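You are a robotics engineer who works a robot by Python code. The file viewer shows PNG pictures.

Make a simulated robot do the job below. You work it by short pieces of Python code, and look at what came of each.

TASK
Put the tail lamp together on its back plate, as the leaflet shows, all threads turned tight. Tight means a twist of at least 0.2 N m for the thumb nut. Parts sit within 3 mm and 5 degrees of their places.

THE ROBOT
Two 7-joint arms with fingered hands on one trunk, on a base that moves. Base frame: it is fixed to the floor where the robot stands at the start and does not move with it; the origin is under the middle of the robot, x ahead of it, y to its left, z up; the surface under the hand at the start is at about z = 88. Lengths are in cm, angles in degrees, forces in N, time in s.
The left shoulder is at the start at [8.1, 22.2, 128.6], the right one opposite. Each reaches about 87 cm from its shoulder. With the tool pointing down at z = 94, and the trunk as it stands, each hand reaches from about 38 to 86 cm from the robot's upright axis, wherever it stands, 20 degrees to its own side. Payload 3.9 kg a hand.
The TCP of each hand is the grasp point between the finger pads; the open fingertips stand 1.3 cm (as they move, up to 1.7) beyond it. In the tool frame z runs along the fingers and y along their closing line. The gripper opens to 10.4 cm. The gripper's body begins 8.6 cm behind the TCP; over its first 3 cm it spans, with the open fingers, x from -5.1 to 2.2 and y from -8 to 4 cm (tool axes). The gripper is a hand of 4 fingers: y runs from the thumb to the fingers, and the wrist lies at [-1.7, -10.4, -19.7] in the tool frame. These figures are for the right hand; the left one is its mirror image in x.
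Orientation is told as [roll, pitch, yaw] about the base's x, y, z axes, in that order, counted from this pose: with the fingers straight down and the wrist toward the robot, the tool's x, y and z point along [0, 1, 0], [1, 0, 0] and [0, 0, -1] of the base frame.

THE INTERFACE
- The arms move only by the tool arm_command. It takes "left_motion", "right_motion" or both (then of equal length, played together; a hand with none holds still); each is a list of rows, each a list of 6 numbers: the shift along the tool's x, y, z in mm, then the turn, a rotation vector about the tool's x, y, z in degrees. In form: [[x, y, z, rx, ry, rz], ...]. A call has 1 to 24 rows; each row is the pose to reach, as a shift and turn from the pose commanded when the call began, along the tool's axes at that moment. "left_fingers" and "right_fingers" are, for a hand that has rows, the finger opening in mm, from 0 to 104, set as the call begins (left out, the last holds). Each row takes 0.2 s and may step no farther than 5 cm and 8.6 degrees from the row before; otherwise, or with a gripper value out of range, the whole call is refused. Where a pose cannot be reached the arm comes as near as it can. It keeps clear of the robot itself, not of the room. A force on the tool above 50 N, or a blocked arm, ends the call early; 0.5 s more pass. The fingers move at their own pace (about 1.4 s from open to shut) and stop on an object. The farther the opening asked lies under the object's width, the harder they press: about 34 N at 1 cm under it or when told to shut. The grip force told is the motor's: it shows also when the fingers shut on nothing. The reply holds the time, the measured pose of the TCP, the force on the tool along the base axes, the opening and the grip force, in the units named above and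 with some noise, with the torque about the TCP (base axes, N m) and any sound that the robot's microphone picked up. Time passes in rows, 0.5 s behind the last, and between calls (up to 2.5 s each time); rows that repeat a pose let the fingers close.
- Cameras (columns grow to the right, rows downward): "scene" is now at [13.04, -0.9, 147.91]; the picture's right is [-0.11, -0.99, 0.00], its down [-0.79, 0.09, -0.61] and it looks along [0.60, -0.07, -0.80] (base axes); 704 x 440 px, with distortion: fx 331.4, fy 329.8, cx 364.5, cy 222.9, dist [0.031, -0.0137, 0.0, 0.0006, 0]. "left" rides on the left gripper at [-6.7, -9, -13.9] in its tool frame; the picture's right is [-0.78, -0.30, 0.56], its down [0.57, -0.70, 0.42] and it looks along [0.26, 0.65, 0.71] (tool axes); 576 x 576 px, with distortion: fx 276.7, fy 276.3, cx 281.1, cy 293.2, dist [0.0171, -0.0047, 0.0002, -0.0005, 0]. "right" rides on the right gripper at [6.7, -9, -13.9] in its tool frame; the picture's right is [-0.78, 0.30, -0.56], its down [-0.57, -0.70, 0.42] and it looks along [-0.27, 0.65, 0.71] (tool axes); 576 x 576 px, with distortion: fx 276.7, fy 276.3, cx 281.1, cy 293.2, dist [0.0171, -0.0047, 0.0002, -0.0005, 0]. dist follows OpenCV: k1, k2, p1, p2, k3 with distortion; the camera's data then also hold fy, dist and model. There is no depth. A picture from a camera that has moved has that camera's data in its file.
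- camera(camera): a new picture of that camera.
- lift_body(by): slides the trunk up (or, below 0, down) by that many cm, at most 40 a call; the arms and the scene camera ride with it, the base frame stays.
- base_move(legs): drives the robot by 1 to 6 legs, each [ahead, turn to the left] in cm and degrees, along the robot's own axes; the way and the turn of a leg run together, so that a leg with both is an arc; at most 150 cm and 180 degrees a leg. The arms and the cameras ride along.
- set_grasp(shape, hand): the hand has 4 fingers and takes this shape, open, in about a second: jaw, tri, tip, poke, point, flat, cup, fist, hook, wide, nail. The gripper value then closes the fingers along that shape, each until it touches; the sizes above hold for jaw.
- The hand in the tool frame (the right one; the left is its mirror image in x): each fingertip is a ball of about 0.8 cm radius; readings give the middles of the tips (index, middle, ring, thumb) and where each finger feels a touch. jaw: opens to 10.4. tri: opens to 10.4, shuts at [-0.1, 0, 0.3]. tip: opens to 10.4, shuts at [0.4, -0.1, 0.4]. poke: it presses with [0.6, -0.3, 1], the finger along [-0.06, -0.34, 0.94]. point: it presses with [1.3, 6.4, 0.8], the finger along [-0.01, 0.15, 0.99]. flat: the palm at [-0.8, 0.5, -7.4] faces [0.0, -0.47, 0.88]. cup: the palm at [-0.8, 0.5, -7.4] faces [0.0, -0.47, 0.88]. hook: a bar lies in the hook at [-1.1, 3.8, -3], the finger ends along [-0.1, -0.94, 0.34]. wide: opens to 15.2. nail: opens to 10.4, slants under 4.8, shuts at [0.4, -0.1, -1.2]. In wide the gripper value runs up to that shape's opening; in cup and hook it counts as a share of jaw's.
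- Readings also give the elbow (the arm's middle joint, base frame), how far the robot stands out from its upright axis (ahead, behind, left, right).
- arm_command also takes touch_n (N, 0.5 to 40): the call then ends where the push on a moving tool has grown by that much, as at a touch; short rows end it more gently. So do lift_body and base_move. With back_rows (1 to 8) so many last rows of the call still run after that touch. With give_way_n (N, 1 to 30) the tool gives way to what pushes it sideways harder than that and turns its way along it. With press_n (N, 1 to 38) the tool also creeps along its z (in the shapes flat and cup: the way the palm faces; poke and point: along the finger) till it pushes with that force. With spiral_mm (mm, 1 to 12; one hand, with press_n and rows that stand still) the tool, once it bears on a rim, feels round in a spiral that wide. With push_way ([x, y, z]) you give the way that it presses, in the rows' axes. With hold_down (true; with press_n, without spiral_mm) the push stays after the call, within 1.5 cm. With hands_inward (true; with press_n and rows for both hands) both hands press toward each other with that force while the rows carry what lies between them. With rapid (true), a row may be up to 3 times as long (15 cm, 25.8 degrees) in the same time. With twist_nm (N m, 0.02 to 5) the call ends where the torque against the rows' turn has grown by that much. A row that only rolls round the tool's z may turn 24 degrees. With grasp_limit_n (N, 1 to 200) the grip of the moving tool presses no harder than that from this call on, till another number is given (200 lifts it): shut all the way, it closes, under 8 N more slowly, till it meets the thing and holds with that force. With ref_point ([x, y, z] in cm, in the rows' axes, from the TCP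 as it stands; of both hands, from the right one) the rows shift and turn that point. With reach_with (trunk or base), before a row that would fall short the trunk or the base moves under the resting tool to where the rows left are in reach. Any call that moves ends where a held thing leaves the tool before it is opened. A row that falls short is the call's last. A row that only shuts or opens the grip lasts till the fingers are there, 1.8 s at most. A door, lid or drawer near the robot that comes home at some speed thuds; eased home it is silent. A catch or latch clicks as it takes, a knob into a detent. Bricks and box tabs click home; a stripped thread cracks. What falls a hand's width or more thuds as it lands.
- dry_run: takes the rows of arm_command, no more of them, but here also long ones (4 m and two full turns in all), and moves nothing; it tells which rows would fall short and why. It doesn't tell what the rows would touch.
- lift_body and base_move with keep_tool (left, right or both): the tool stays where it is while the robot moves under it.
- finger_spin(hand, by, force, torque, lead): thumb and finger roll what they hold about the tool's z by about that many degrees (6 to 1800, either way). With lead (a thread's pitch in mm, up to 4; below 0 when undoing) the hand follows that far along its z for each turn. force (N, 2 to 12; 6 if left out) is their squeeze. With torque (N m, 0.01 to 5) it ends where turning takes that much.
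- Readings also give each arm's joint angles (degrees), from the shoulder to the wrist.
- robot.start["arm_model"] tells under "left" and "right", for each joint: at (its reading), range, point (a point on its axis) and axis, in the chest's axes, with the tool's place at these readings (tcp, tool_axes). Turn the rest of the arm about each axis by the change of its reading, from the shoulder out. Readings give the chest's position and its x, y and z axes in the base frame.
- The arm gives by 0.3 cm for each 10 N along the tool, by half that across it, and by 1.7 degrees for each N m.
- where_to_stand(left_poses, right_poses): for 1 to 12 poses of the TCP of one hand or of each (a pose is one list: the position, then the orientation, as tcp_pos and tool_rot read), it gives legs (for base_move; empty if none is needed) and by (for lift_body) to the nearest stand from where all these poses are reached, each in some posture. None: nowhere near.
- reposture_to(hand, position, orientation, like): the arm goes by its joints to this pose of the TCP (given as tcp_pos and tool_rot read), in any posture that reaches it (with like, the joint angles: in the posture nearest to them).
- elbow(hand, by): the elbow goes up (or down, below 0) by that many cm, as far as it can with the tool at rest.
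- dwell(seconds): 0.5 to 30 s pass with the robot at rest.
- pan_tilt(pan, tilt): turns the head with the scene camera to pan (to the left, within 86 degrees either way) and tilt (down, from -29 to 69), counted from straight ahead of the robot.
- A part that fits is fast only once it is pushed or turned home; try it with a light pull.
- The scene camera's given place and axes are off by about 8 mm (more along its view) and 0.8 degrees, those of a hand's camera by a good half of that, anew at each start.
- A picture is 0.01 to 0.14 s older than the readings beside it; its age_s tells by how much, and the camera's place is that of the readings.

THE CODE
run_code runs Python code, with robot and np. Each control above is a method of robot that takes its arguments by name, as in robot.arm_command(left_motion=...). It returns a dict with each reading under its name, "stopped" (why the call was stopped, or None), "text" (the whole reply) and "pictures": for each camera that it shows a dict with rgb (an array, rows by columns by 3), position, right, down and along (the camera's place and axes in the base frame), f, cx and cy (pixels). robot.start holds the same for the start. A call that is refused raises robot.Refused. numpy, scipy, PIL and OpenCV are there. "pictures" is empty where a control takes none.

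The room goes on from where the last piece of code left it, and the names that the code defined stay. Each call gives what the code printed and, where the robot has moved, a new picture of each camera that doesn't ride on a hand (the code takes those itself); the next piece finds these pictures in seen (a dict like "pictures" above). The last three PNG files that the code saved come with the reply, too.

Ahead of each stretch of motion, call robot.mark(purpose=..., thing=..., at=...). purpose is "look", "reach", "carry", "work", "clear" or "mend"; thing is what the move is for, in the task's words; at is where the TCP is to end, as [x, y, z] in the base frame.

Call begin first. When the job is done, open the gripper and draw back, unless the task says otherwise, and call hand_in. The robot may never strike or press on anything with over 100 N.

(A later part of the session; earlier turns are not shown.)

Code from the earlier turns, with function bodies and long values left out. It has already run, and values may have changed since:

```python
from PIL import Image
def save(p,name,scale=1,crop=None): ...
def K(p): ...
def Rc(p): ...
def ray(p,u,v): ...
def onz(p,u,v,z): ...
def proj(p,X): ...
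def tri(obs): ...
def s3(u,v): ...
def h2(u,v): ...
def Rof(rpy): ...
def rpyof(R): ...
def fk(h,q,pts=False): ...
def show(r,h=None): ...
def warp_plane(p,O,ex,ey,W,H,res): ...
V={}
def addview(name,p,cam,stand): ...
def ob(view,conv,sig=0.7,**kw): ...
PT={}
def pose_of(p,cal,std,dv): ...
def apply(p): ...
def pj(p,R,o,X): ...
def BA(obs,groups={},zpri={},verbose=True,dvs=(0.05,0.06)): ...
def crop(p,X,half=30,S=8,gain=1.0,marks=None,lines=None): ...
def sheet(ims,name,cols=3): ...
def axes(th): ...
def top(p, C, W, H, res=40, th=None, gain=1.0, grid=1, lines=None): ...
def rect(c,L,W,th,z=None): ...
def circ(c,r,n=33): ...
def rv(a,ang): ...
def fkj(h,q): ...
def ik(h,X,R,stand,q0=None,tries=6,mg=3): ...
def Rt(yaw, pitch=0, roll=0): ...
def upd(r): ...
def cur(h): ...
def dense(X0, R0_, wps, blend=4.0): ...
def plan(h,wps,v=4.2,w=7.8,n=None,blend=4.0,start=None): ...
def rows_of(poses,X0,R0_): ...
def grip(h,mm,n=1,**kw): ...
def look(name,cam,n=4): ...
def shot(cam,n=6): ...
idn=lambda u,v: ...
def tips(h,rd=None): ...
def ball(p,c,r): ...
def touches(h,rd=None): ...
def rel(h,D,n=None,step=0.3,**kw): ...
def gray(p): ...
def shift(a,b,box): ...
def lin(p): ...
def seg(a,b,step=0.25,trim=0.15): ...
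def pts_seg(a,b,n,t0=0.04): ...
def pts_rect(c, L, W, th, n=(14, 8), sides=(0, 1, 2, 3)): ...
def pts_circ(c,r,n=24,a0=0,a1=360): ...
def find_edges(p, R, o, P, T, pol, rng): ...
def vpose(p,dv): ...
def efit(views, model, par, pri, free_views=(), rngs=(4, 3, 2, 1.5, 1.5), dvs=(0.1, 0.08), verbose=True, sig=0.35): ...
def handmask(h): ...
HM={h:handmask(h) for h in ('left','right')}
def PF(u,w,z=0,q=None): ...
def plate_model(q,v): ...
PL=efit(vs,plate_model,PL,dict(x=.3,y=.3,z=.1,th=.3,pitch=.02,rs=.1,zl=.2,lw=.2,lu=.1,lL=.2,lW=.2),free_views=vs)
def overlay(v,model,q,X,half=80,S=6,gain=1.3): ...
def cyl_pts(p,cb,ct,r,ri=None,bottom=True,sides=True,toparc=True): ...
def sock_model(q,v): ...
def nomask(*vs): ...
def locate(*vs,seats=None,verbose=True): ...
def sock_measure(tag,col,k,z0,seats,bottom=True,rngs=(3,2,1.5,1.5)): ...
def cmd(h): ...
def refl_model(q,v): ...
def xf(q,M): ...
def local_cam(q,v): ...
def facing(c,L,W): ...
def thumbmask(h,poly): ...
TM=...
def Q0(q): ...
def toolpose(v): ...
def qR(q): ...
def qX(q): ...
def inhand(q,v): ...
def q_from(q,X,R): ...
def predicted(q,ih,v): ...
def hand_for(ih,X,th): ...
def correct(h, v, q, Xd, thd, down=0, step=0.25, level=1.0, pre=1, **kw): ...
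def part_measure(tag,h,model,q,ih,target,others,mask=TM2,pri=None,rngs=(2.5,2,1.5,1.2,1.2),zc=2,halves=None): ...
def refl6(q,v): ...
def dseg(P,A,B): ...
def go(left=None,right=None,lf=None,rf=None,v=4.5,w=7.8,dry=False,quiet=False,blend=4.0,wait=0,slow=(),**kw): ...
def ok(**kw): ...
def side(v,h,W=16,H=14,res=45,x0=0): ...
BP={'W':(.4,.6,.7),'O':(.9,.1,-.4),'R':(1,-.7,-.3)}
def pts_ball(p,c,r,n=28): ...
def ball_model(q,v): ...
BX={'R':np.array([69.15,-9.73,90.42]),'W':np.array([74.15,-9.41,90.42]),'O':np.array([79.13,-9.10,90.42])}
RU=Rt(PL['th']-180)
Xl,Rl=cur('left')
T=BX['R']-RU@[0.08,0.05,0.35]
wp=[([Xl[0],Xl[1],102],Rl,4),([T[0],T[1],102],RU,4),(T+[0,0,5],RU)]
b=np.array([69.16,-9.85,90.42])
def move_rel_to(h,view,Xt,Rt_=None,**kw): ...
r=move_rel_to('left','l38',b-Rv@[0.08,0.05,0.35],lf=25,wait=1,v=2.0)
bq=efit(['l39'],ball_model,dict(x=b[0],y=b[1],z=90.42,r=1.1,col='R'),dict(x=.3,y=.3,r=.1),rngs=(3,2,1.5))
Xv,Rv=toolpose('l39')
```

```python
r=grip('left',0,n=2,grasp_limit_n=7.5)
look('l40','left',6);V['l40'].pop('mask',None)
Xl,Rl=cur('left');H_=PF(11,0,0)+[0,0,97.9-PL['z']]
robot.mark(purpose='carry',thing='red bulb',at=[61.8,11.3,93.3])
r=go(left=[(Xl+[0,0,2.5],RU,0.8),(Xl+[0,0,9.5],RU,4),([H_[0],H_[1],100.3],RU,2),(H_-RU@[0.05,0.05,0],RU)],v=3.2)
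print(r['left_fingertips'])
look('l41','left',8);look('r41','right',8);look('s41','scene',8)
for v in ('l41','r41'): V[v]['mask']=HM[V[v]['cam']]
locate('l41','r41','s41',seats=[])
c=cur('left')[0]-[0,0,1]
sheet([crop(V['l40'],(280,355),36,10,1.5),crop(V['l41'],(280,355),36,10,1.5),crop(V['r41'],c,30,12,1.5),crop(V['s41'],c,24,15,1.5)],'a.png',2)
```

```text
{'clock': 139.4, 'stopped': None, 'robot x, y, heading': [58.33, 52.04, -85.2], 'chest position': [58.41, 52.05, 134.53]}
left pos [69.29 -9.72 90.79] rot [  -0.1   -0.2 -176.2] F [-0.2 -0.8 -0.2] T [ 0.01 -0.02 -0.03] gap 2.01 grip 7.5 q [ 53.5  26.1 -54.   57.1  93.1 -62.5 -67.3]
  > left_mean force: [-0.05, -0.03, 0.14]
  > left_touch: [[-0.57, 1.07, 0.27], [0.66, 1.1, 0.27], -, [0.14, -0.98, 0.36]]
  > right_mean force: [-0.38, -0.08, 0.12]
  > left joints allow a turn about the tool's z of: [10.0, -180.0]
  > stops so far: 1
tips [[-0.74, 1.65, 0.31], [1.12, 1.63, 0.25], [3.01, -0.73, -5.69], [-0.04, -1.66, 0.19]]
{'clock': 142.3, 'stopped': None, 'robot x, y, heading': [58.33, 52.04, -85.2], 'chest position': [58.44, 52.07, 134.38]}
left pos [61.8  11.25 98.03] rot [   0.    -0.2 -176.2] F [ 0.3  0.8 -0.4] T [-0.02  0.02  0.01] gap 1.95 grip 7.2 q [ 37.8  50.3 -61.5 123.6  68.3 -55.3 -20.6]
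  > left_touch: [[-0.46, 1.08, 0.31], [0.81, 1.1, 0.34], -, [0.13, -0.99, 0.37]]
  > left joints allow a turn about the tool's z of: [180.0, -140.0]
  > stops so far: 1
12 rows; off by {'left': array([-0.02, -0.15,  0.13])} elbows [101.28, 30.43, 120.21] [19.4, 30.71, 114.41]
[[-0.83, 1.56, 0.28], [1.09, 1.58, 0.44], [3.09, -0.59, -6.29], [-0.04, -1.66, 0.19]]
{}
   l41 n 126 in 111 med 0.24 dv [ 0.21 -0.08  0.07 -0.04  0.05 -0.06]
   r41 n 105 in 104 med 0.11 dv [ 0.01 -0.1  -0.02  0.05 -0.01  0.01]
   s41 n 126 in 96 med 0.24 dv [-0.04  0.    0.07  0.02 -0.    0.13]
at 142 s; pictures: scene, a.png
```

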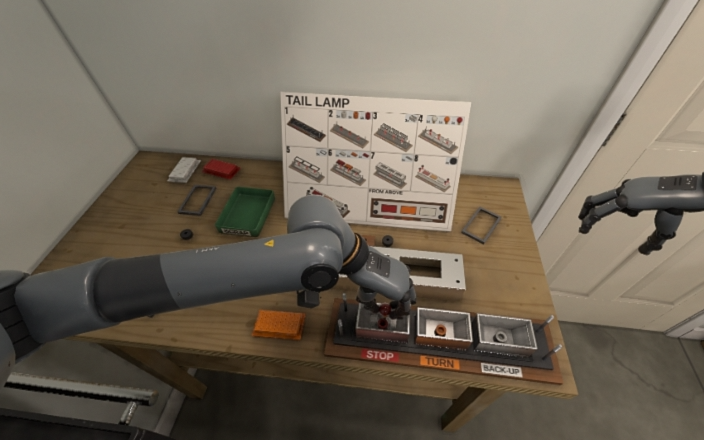

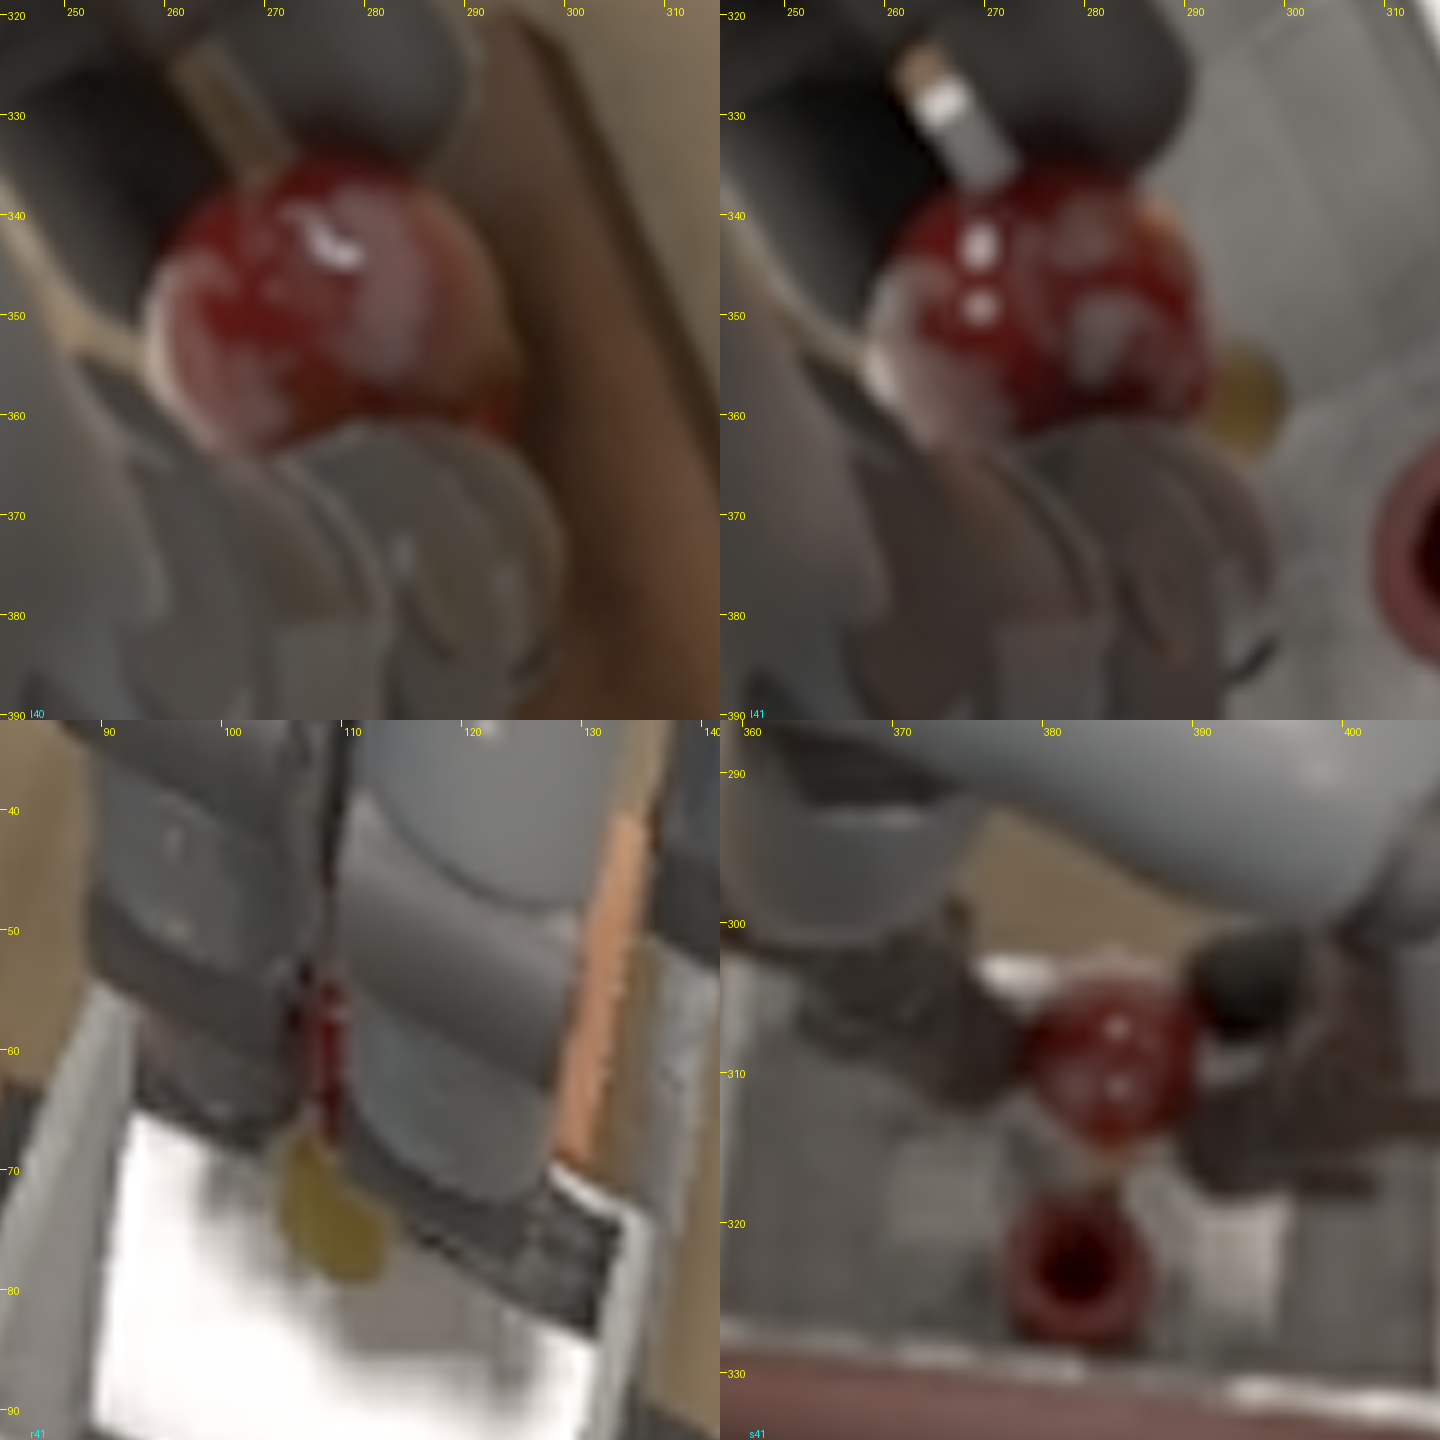

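```python
def bulb_model(q,v):
    cb=qX(q);c=cb+[q['tx'],q['ty'],q['h']];p=V[v];M=[]
    if p['cam']!='right': M.append((*pts_ball(p,c,q['r'],36),0 if q['col']!='W' else 1,7))
    if p['cam']!='scene' and q.get('foot',1):
        C_=cyl_pts(p,cb,cb+(c-cb)*0.33,q['rb']);pol=(.5,.5,-1.)
        M+=[(*C_['bot'],pol,4),(*C_['s1'],pol,4),(*C_['s2'],pol,4)]
    return M
X,R=toolpose('l41');c=X+R@[0.1,0.1,0.3]
BQ=dict(x=c[0],y=c[1],z=c[2]-2.4,tx=0,ty=0,h=2.4,r=1.15,rb=.48,col='R')
with nomask('l41','r41'):
    BQ=efit(['l41','r41','s41'],bulb_model,BQ,dict(x=.2,y=.2,z=.2,tx=.15,ty=.15,h=.2,r=.05,rb=.05),rngs=(3,2,1.5,1.2))
print(qX(BQ)-PF(11,0),R.T@(qX(BQ)-X),R.T@(qX(BQ)+[BQ['tx'],BQ['ty'],BQ['h']]-X))
sheet([overlay(v,bulb_model,BQ,qX(BQ)+[0,0,1.2],hf,720//(2*hf)) for v,hf in (('l41',36),('r41',24),('s41',18))]+[crop(V['l41'],PF(11,0,1.8),36,10,1.4,lines=[circ(PF(11,0,1.76),1),circ(PF(11,0,1.76),.55)])],'a.png',2)
```

```text
{'x': '61.541+-0.018', 'y': '11.328+-0.013', 'z': '95.409+-0.022', 'tx': '0.087+-0.038', 'ty': '0.003+-0.040', 'h': '2.359+-0.063', 'r': '1.096+-0.011', 'rb': '0.480+-0.011'}
   l41 n 36 in 27 med 0.26 dv [ 0.21 -0.08  0.07 -0.04  0.05 -0.06]
   r41 n 30 in 30 med 0.13 dv [ 0.01 -0.1  -0.02  0.05 -0.01  0.01]
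   s41 n 31 in 15 med 0.64 dv [-0.04  0.    0.07  0.02 -0.    0.13]
[-0.23 -0.02  5.44] [0.06 0.08 2.56] [ 0.06 -0.    0.2 ]
at 142 s; pictures: a.png
```

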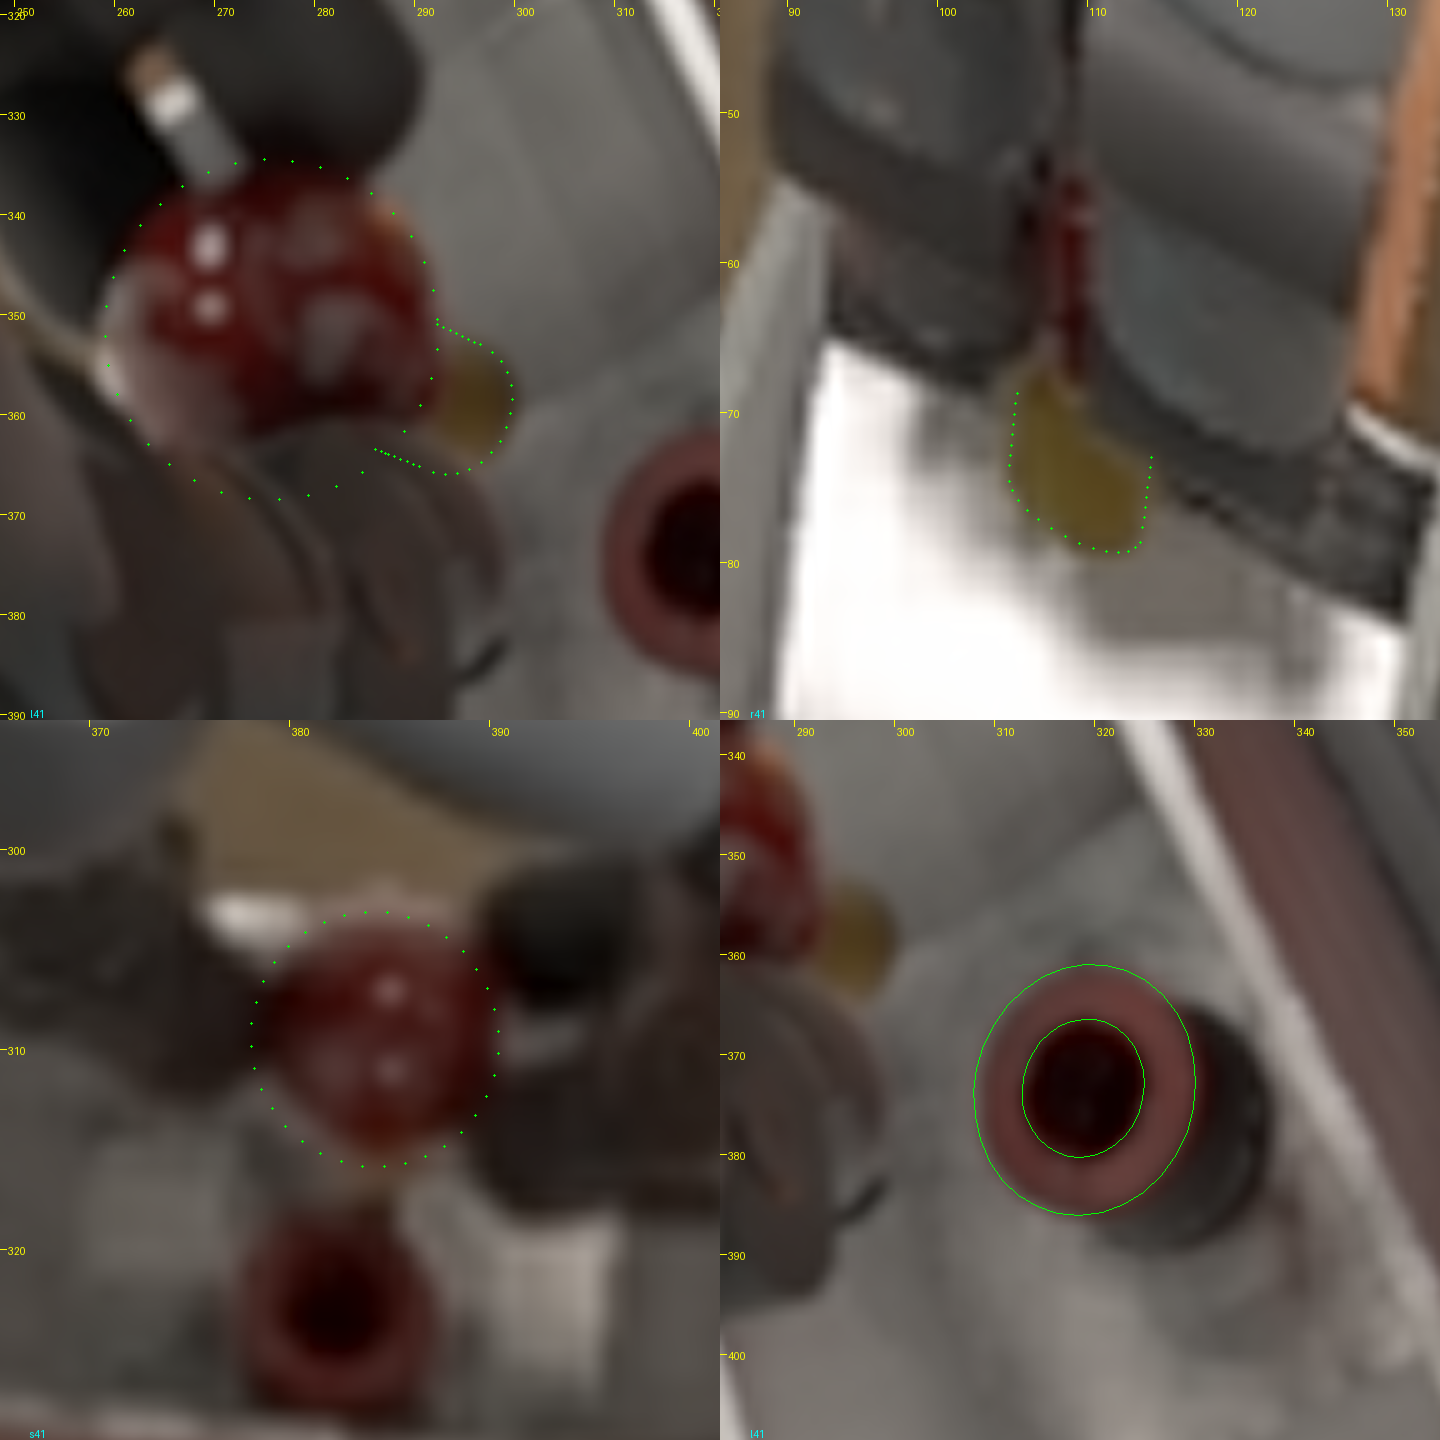

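```python
ZS=1.73;KC={1:'R',0:'O',-1:'W'}
def plate_model(q,v):
    M=[];p=V[v]
    for k in (-1,0,1):
        M.append((*pts_rect(PF(k*q['pitch']+q['lu'],q['lw'],q['zl'],q),q['lL'],q['lW'],q['th'],(16,5)),{-1:1,0:(.7,.3,0),1:(.9,-.6,0)}[k],7))
        if k in p.get('seats',[]): M.append((*pts_circ(PF(k*q['pitch'],0,0,q),q['rs']),-1,2.5))
    return M
def ring_model(q,v):
    c=qX(q);col=q['col'];pol={'W':1,'O':(1,0,-1),'R':(1,-.5,-.5)}[col];d=V[v]['o0']-c;az=np.degrees(np.arctan2(d[1],d[0]))
    return [(*pts_circ(c,q['ro'],20,az+85,az+275),pol,4),(*pts_circ(c,q['ri'],28),-1,3)]
def foot_from(v,ih):
    X,R=toolpose(v);return X+R@ih
with nomask('l41'):
    rq=efit(['l41'],ring_model,dict(zip('xyz',PF(11,0,ZS)),col='R',ro=1.0,ri=.55),dict(x=.1,y=.1,ro=.05,ri=.05),rngs=(2,1.5,1.2));print(qX(rq)-PF(11,0,ZS))
ihF=R.T@(qX(BQ)-X);ihS=R.T@(qX(BQ)+[BQ['tx'],BQ['ty'],BQ['h']]-X)
D=np.array([rq['x'],rq['y'],PL['z']+ZS+0.3])-qX(BQ);print(D)
Xc,Rc0=cmd('left');r=go(left=[(Xc+[D[0],D[1],-1],Rc0,0.5),(Xc+D,Rc0)],v=1.2,slow=['left'])
def bulb_look(tag,k):
    v='l'+tag;look(v,'left',8);V[v]['mask']=HM['left'];look('s'+tag,'scene');locate(v,'s'+tag,seats=[]);f=foot_from(v,ihF);s=foot_from(v,ihS);print('foot',f-PF(11*k,0,ZS),'ball',s-PF(11*k,0,ZS))
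    c=PF(11*k,0,ZS);L=[circ(c,1),circ(c,.55)]
    sheet([top(V[v],c,4,4,170,th=0,grid=.5,gain=1.6,lines=L),top(V[v],c,4,4,170,th=0,grid=.5,gain=1.6),crop(V[v],(285,355),34,10,1.5,marks=np.vstack([pts_ball(V[v],s,1.1,30)[0],circ(f,.48)])),crop(V['s'+tag],s,34,10,1.4)],'a.png',2)
    return f-c
e=bulb_look('42',1)
```

```text
{'x': '61.774+-0.010', 'y': '11.358+-0.010', 'ro': '0.960+-0.012', 'ri': '0.555+-0.009'}
   l41 n 48 in 48 med 0.09 dv [ 0.21 -0.08  0.07 -0.04  0.05 -0.06]
[0.   0.01 0.  ]
[ 0.23  0.03 -3.41]
{'clock': 144.2, 'stopped': None, 'robot x, y, heading': [58.33, 52.04, -85.2], 'chest position': [58.44, 52.08, 134.38]}
left pos [62.14 11.32 94.39] rot [  -0.1   -0.2 -176.2] F [ 0.4  0.1 -0.3] T [-0.02 -0.01 -0.02] gap 1.95 grip 7.8 q [ 35.7  48.8 -63.8 119.7  66.5 -52.4 -23.8]
  > left_touch: [[-0.53, 1.16, 0.25], [0.64, 1.1, 0.33], -, [0.08, -1.01, 0.44]]
  > left joints allow a turn about the tool's z of: [190.0, -150.0]
  > stops so far: 1
8 rows; off by {'left': array([ 0.09, -0.12, -0.11])} elbows [100.86, 31.26, 119.15] [19.4, 30.71, 114.41]
{}
   l42 n 125 in 116 med 0.23 dv [ 0.11 -0.1   0.12 -0.03  0.01 -0.04]
   s42 n 126 in 98 med 0.26 dv [-0.05  0.01  0.06  0.01 -0.01  0.12]
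foot [ 0.15 -0.03  0.2 ] ball [ 0.23 -0.02  2.56]
at 144 s; pictures: scene, a.png
```

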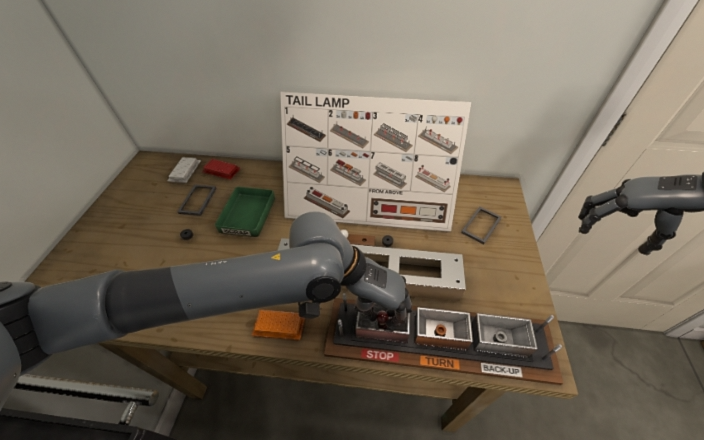

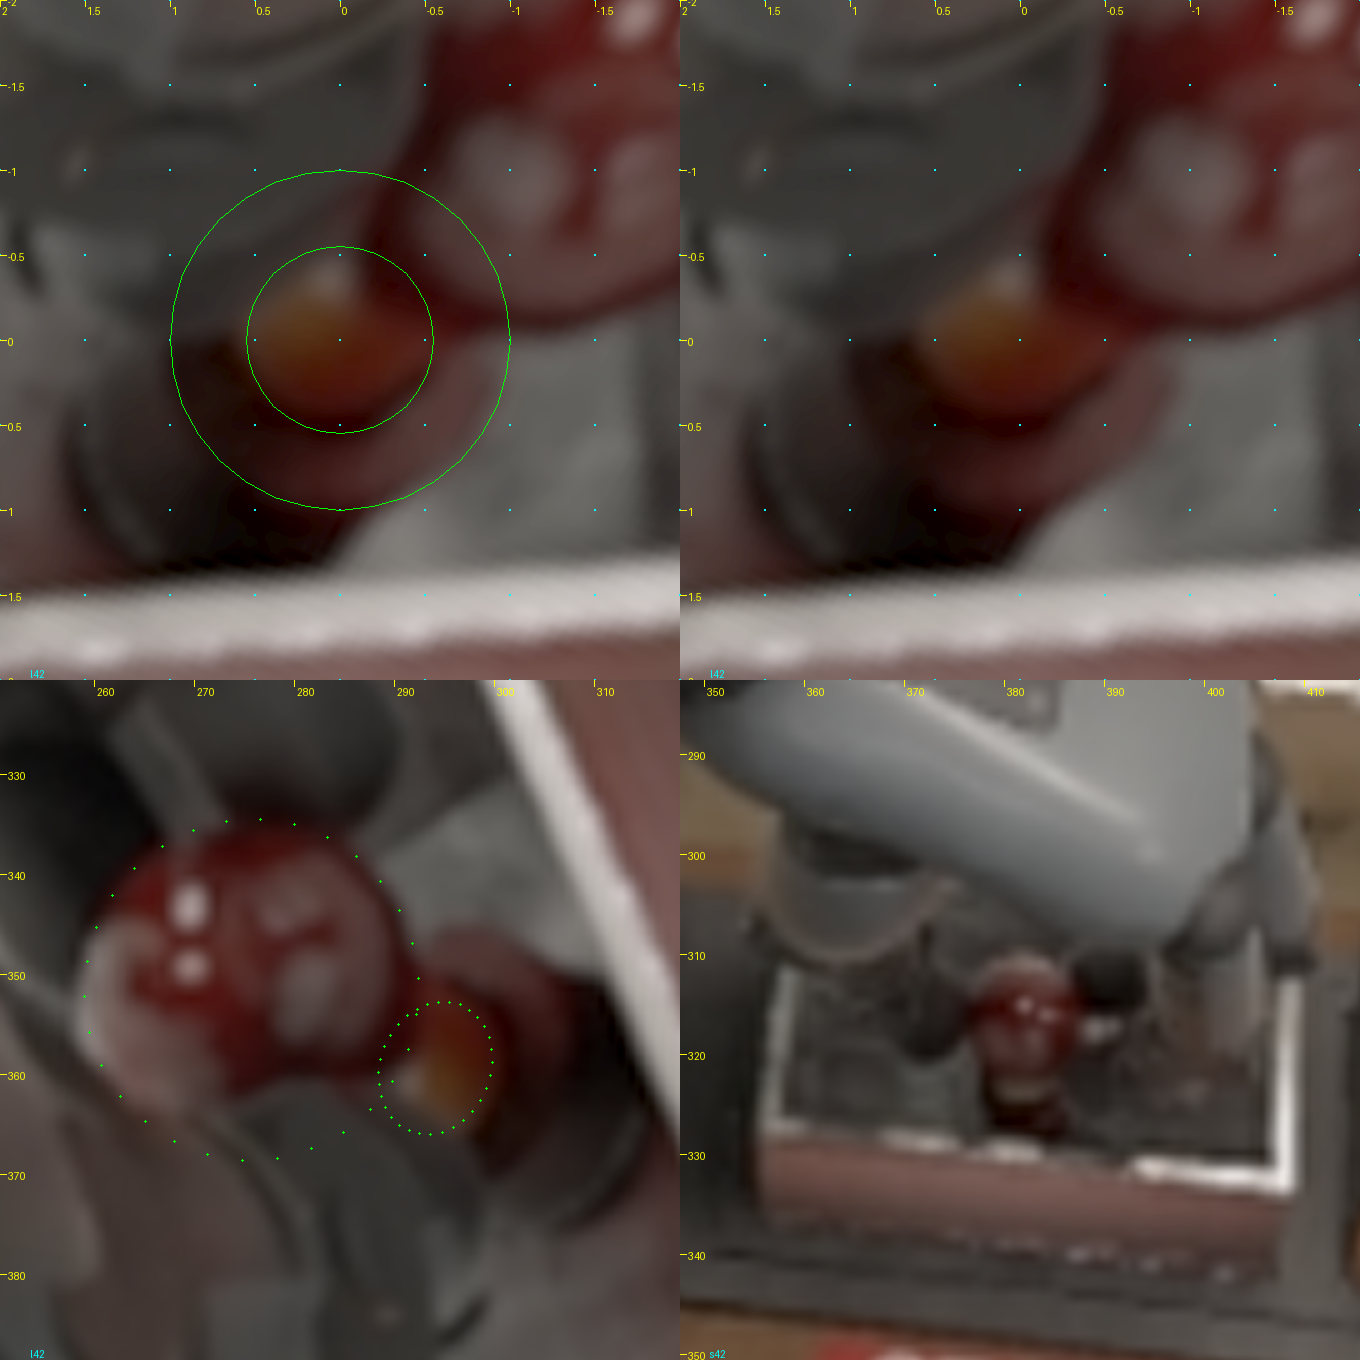

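```python
robot.mark(purpose='work',thing='red bulb',at=[62,11.3,93.1])
r=rel('left',[[-0.11,0.02,0],[-0.11,0.02,-1.8]],step=0.18,touch_n=3.5)
e=bulb_look('43',1)
```

```text
{'clock': 146.6, 'stopped': "stopped in row 10 (left hand): the force on the tool changed by as much as was asked; the commanded pose now lies on the row's line, as far along as the tool got", 'robot x, y, heading': [58.33, 52.04, -85.2], 'chest position': [58.46, 52.08, 134.38]}
left pos [61.88 11.38 93.3 ] rot [   0.    -0.2 -176.2] F [ 1.3 -0.1  0.5] T [ 0.01 -0.07  0.03] gap 1.94 grip 7.6 q [ 35.1  47.8 -64.7 118.3  65.4 -51.6 -24.2]
  > left_touch: [[-0.53, 1.11, 0.28], [0.7, 1.15, 0.31], -, [0.03, -1.03, 0.38]]
  > left joints allow a turn about the tool's z of: [190.0, -140.0]
  > heard: snap
  > stops so far: 1
  > stopped in row 10 (left hand): the force on the tool changed by as much as was asked; the commanded pose now lies on the row's line, as far along as the tool got
{}
   l43 n 126 in 120 med 0.20 dv [ 0.11 -0.08  0.17 -0.03  0.03 -0.02]
   s43 n 126 in 98 med 0.23 dv [-0.05  0.    0.06  0.02 -0.01  0.12]
foot [-0.05  0.06 -0.91] ball [0.04 0.06 1.45]
at 147 s; pictures: scene, a.png
```

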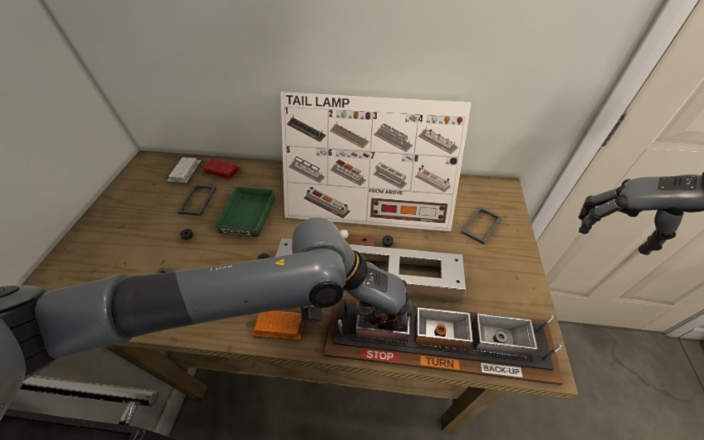

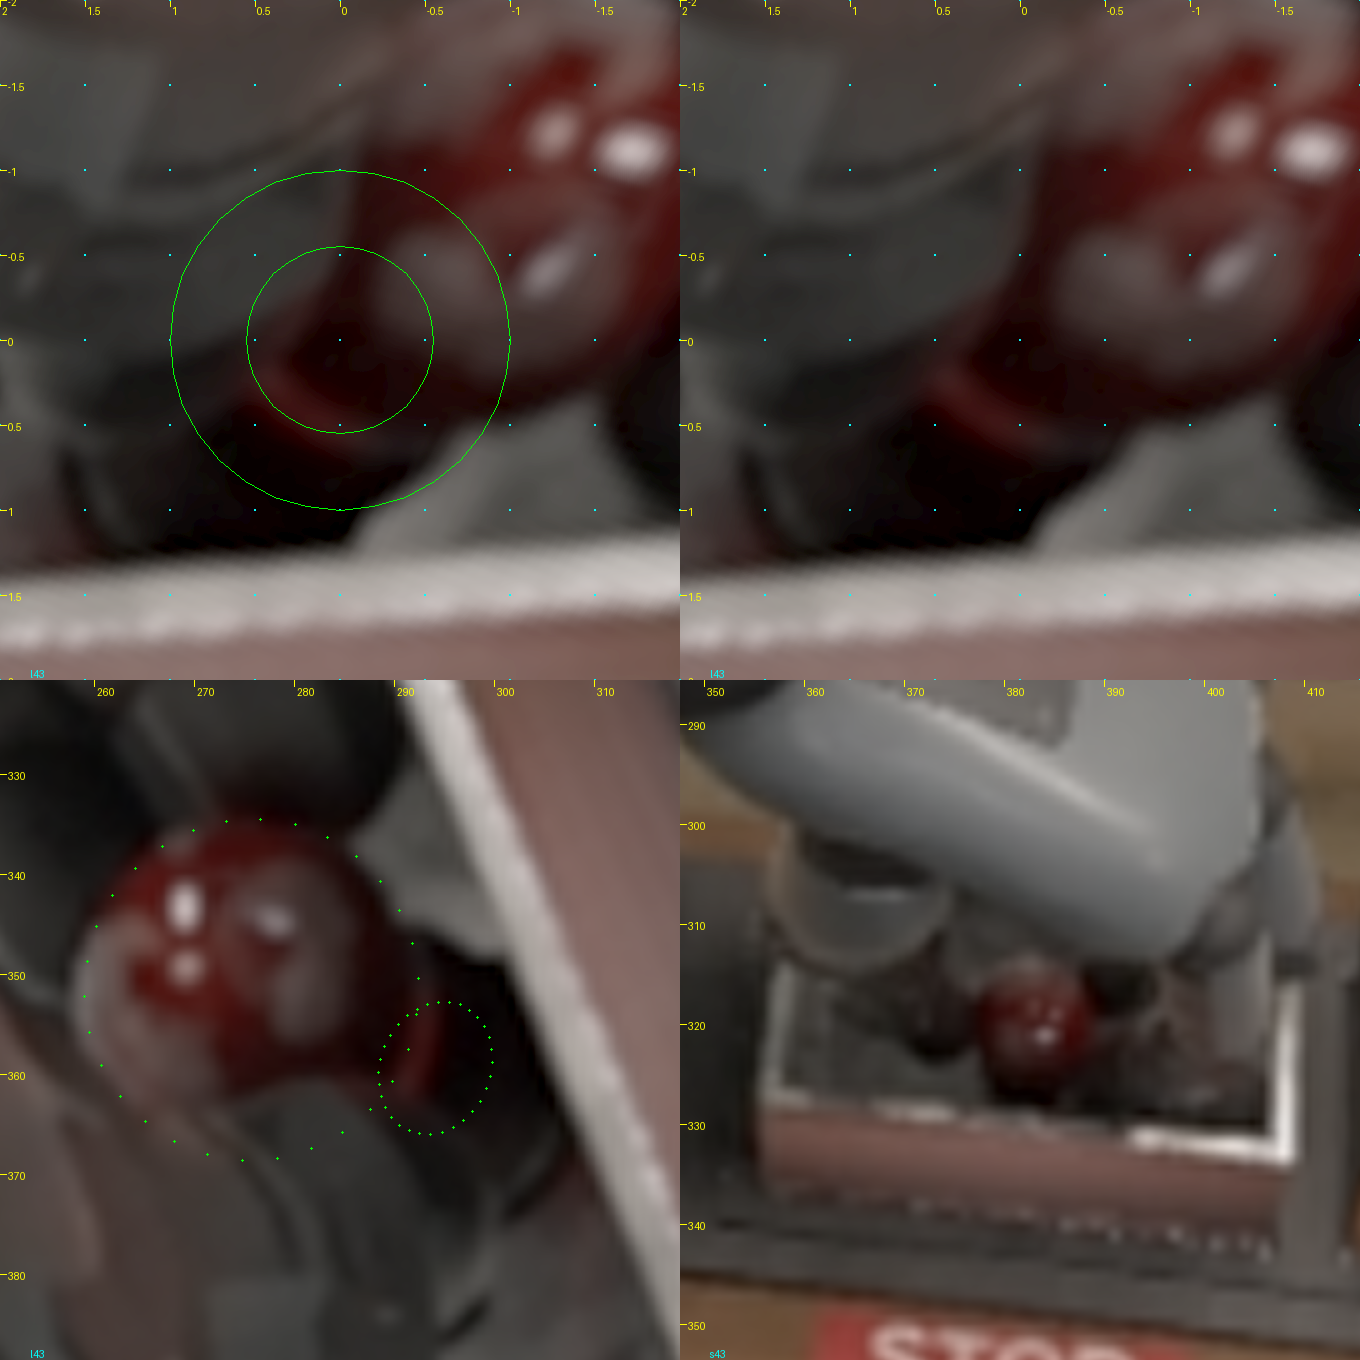

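```python
def bulb_reach(col,tag):
    Xl,Rl=cur('left');T=BX[col]-RU@[0.08,0.05,0.3]
    robot.mark(purpose='reach',thing={'W':'white','O':'orange'}[col]+' bulb',at=T.round(1).tolist())
    r=go(left=[(Xl+[0,0,3],RU,.5),([Xl[0],Xl[1],100],RU,3),([T[0],T[1],99.5],RU,3.5),(T,RU)],lf=25,wait=2,v=3.5,slow=['left'])
    v='l'+tag;look(v,'left',6);V[v].pop('mask',None);Xv,Rv=toolpose(v);b=Xv+Rv@[0.08,0.05,0.3]
    bq=efit([v],lambda q,v:[(*pts_ball(V[v],qX(q),q['r'],40),BP[col],6)],dict(x=b[0],y=b[1],z=90.42,r=1.12,col=col),dict(x=.3,y=.3,r=.03),rngs=(4,3,2,1.5));print('in tool',Rv.T@(qX(bq)-Xv))
    look('s'+tag,'scene')
    sheet([overlay(v,ball_model,bq,(285,360),45,8),crop(V['s'+tag],PF(0,0,3),90,4,1.3)],'a.png',2)
    return Rv.T@(qX(bq)-Xv)
BX['W']=np.array([74.18,-9.47,90.42]);BX['O']=np.array([79.17,-9.15,90.42])
e=bulb_reach('W','44')
```

```text
{'clock': 151.1, 'stopped': None, 'robot x, y, heading': [58.33, 52.04, -85.2], 'chest position': [58.43, 52.06, 134.39]}
left pos [74.2  -9.35 90.64] rot [  -0.1   -0.2 -176.2] F [ 0.4 -0.6  0.4] T [ 0.   -0.02 -0.01] gap 2.63 grip 0.0 q [ 52.2  31.3 -53.3  58.2  96.5 -64.3 -71.3]
  > left joints allow a turn about the tool's z of: [20.0, -190.0]
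  > stops so far: 1
18 rows; off by {'left': array([-0.02,  0.04, -0.08])} elbows [92.2, 22.3, 121.07] [19.4, 30.71, 114.41]
{'x': '74.187+-0.013', 'y': '-9.512+-0.010', 'r': '1.177+-0.007'}
   l44 n 36 in 31 med 0.16 dv None
in tool [ 0.1  -0.09  0.34]
at 151 s; pictures: scene, a.png
```

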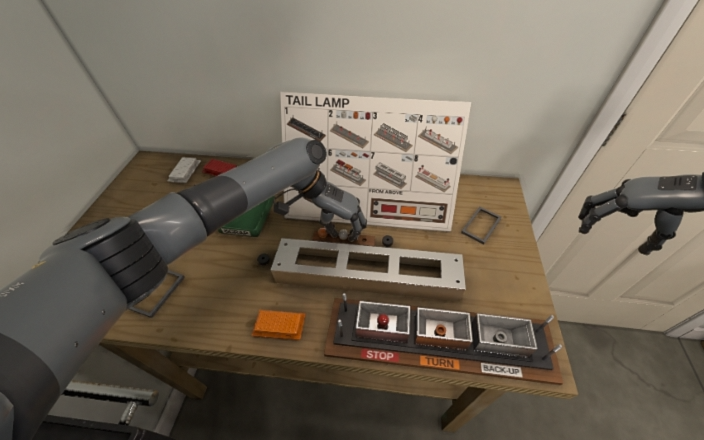

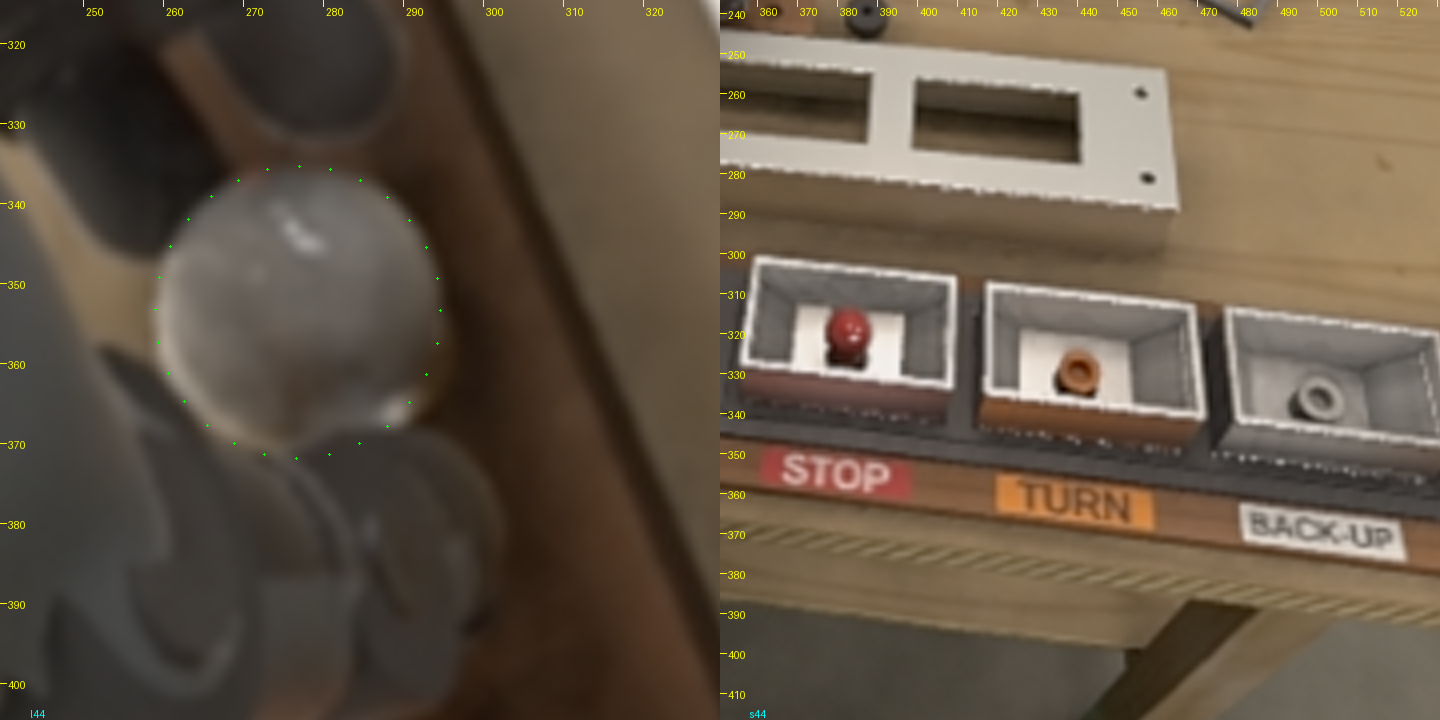

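```python
def bulb_carry(col,k,tag):
    r=grip('left',0,n=2,grasp_limit_n=7.5)
    Xl,Rl=cur('left');H_=PF(11*k,0,0)+[0,0,97.3-PL['z']]
    robot.mark(purpose='carry',thing={'W':'white','O':'orange'}[col]+' bulb',at=[round(H_[0],1),round(H_[1],1),93.3])
    wp=[(Xl+[0,0,2.5],RU,0.8),(Xl+[0,0,10],RU,4),([H_[0],H_[1],101],RU,2.5),(H_-RU@[0.05,0.05,0],RU)]
    if not ok(left=wp+[(H_-[0,0,4.2],RU)]): return
    r=go(left=wp,v=4,slow=['left']);vs=['l'+tag,'r'+tag,'s'+tag]
    for v,c in zip(vs,('left','right','scene')):
        look(v,c,8)
        if c!='scene': V[v]['mask']=HM[c]
    locate(*vs,seats=[])
    X,R=toolpose(vs[0]);f=X+R@[0.06,0.05,2.6]
    with nomask(*vs):
        q=efit(vs,bulb_model,{**BQ,'x':f[0],'y':f[1],'z':f[2],'tx':0,'ty':0,'h':2.36,'r':1.15,'col':col},dict(x=.15,y=.15,z=.08,tx=.15,ty=.15,r=.04),rngs=(3,2,1.5,1.2))
        rq=efit([vs[0]],ring_model,dict(zip('xyz',PF(11*k,0,ZS)),col=col,ro=1.0,ri=.55),dict(x=.1,y=.1,ro=.05,ri=.05),rngs=(2,1.5,1.2))
    print('ring',qX(rq)-PF(11*k,0,ZS),'foot',qX(q)-PF(11*k,0,ZS),'in tool',R.T@(qX(q)-X),R.T@(qX(q)+[q['tx'],q['ty'],q['h']]-X))
    sheet([overlay(v,bulb_model,q,qX(q)+[0,0,1.2],hf,720//(2*hf)) for v,hf in zip(vs,(36,24,18))]+[overlay(vs[0],ring_model,rq,qX(rq),36,10)],'a.png',2)
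    return q,rq,R.T@(qX(q)-X),R.T@(qX(q)+[q['tx'],q['ty'],q['h']]-X)
out=bulb_carry('W',-1,'45')
```

```text
{'clock': 152.6, 'stopped': None, 'robot x, y, heading': [58.33, 52.04, -85.2], 'chest position': [58.44, 52.07, 134.39]}
left pos [74.24 -9.36 90.61] rot [   0.    -0.2 -176.2] F [ 0.6 -0.1 -0.4] T [-0.02 -0.01 -0.04] gap 1.69 grip 7.1 q [ 52.2  31.2 -53.3  58.   96.4 -64.3 -71.4]
  > left_mean force: [0.18, 0.25, 0.21]
  > left_touch: [[-0.54, 1.09, 0.34], [0.71, 1.01, 0.32], -, [0.05, -1.12, 0.27]]
  > right_mean force: [0.13, 0.21, -0.1]
  > left joints allow a turn about the tool's z of: [20.0, -190.0]
  > stops so far: 1
tips [[-0.88, 1.57, 0.35], [1.03, 1.39, 0.45], [3.01, -0.67, -6.09], [0.02, -1.82, 0.29]]
15 rows: every row is in reach
left fingertips at the last pose, as now bent (base frame): [[38.2, 10.6, 92.7], [38.5, 8.7, 92.7], [40.7, 7.0, 99.2], [41.6, 10.0, 92.8]]
{'clock': 156.5, 'stopped': None, 'robot x, y, heading': [58.33, 52.04, -85.2], 'chest position': [58.43, 52.1, 134.32]}
left pos [39.83  9.95 97.23] rot [  -0.1   -0.2 -176.2] F [ 0.   0.6 -0.3] T [-0.02  0.05 -0.04] gap 1.62 grip 8.1 q [ 53.9  13.2 -73.7  95.   56.8 -54.2  -4. ]
  > left_touch: [[-0.51, 1.05, 0.2], [0.81, 0.98, 0.4], -, [0.15, -1.11, 0.28]]
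  > left joints allow a turn about the tool's z of: [70.0, -90.0]
  > stops so far: 1
18 rows; off by {'left': array([-0.03, -0.03, -0.07])} elbows [83.17, 21.68, 118.18] [19.49, 30.6, 114.21]
{}
   l45 n 74 in 74 med 0.12 dv [-0.   -0.06  0.1  -0.   -0.01 -0.01]
   r45 n 28 in 27 med 0.09 dv [ 0.01 -0.09 -0.04  0.04 -0.01  0.02]
   s45 n 126 in 101 med 0.20 dv [-0.05  0.02  0.05  0.   -0.02  0.08]
{'x': '39.581+-0.039', 'y': '9.840+-0.034', 'z': '94.697+-0.063', 'tx': '0.165+-0.028', 'ty': '0.061+-0.023', 'r': '1.174+-0.011'}
   l45 n 39 in 35 med 0.15 dv [-0.   -0.06  0.1  -0.   -0.01 -0.01]
   r45 n 0 in 0 med 0.00 dv [ 0.01 -0.09 -0.04  0.04 -0.01  0.02]
   s45 n 29 in 27 med 0.19 dv [-0.05  0.02  0.05  0.   -0.02  0.08]
{'x': '39.813+-0.011', 'y': '9.938+-0.010', 'ro': '0.973+-0.015', 'ri': '0.548+-0.008'}
   l45 n 47 in 43 med 0.07 dv [-0.   -0.06  0.1  -0.   -0.01 -0.01]
ring [-0.    0.01  0.  ] foot [-0.23 -0.09  3.  ] in tool [0.14 0.13 2.6 ] [ 0.1  -0.03  0.24]
at 157 s; pictures: scene, a.png
```

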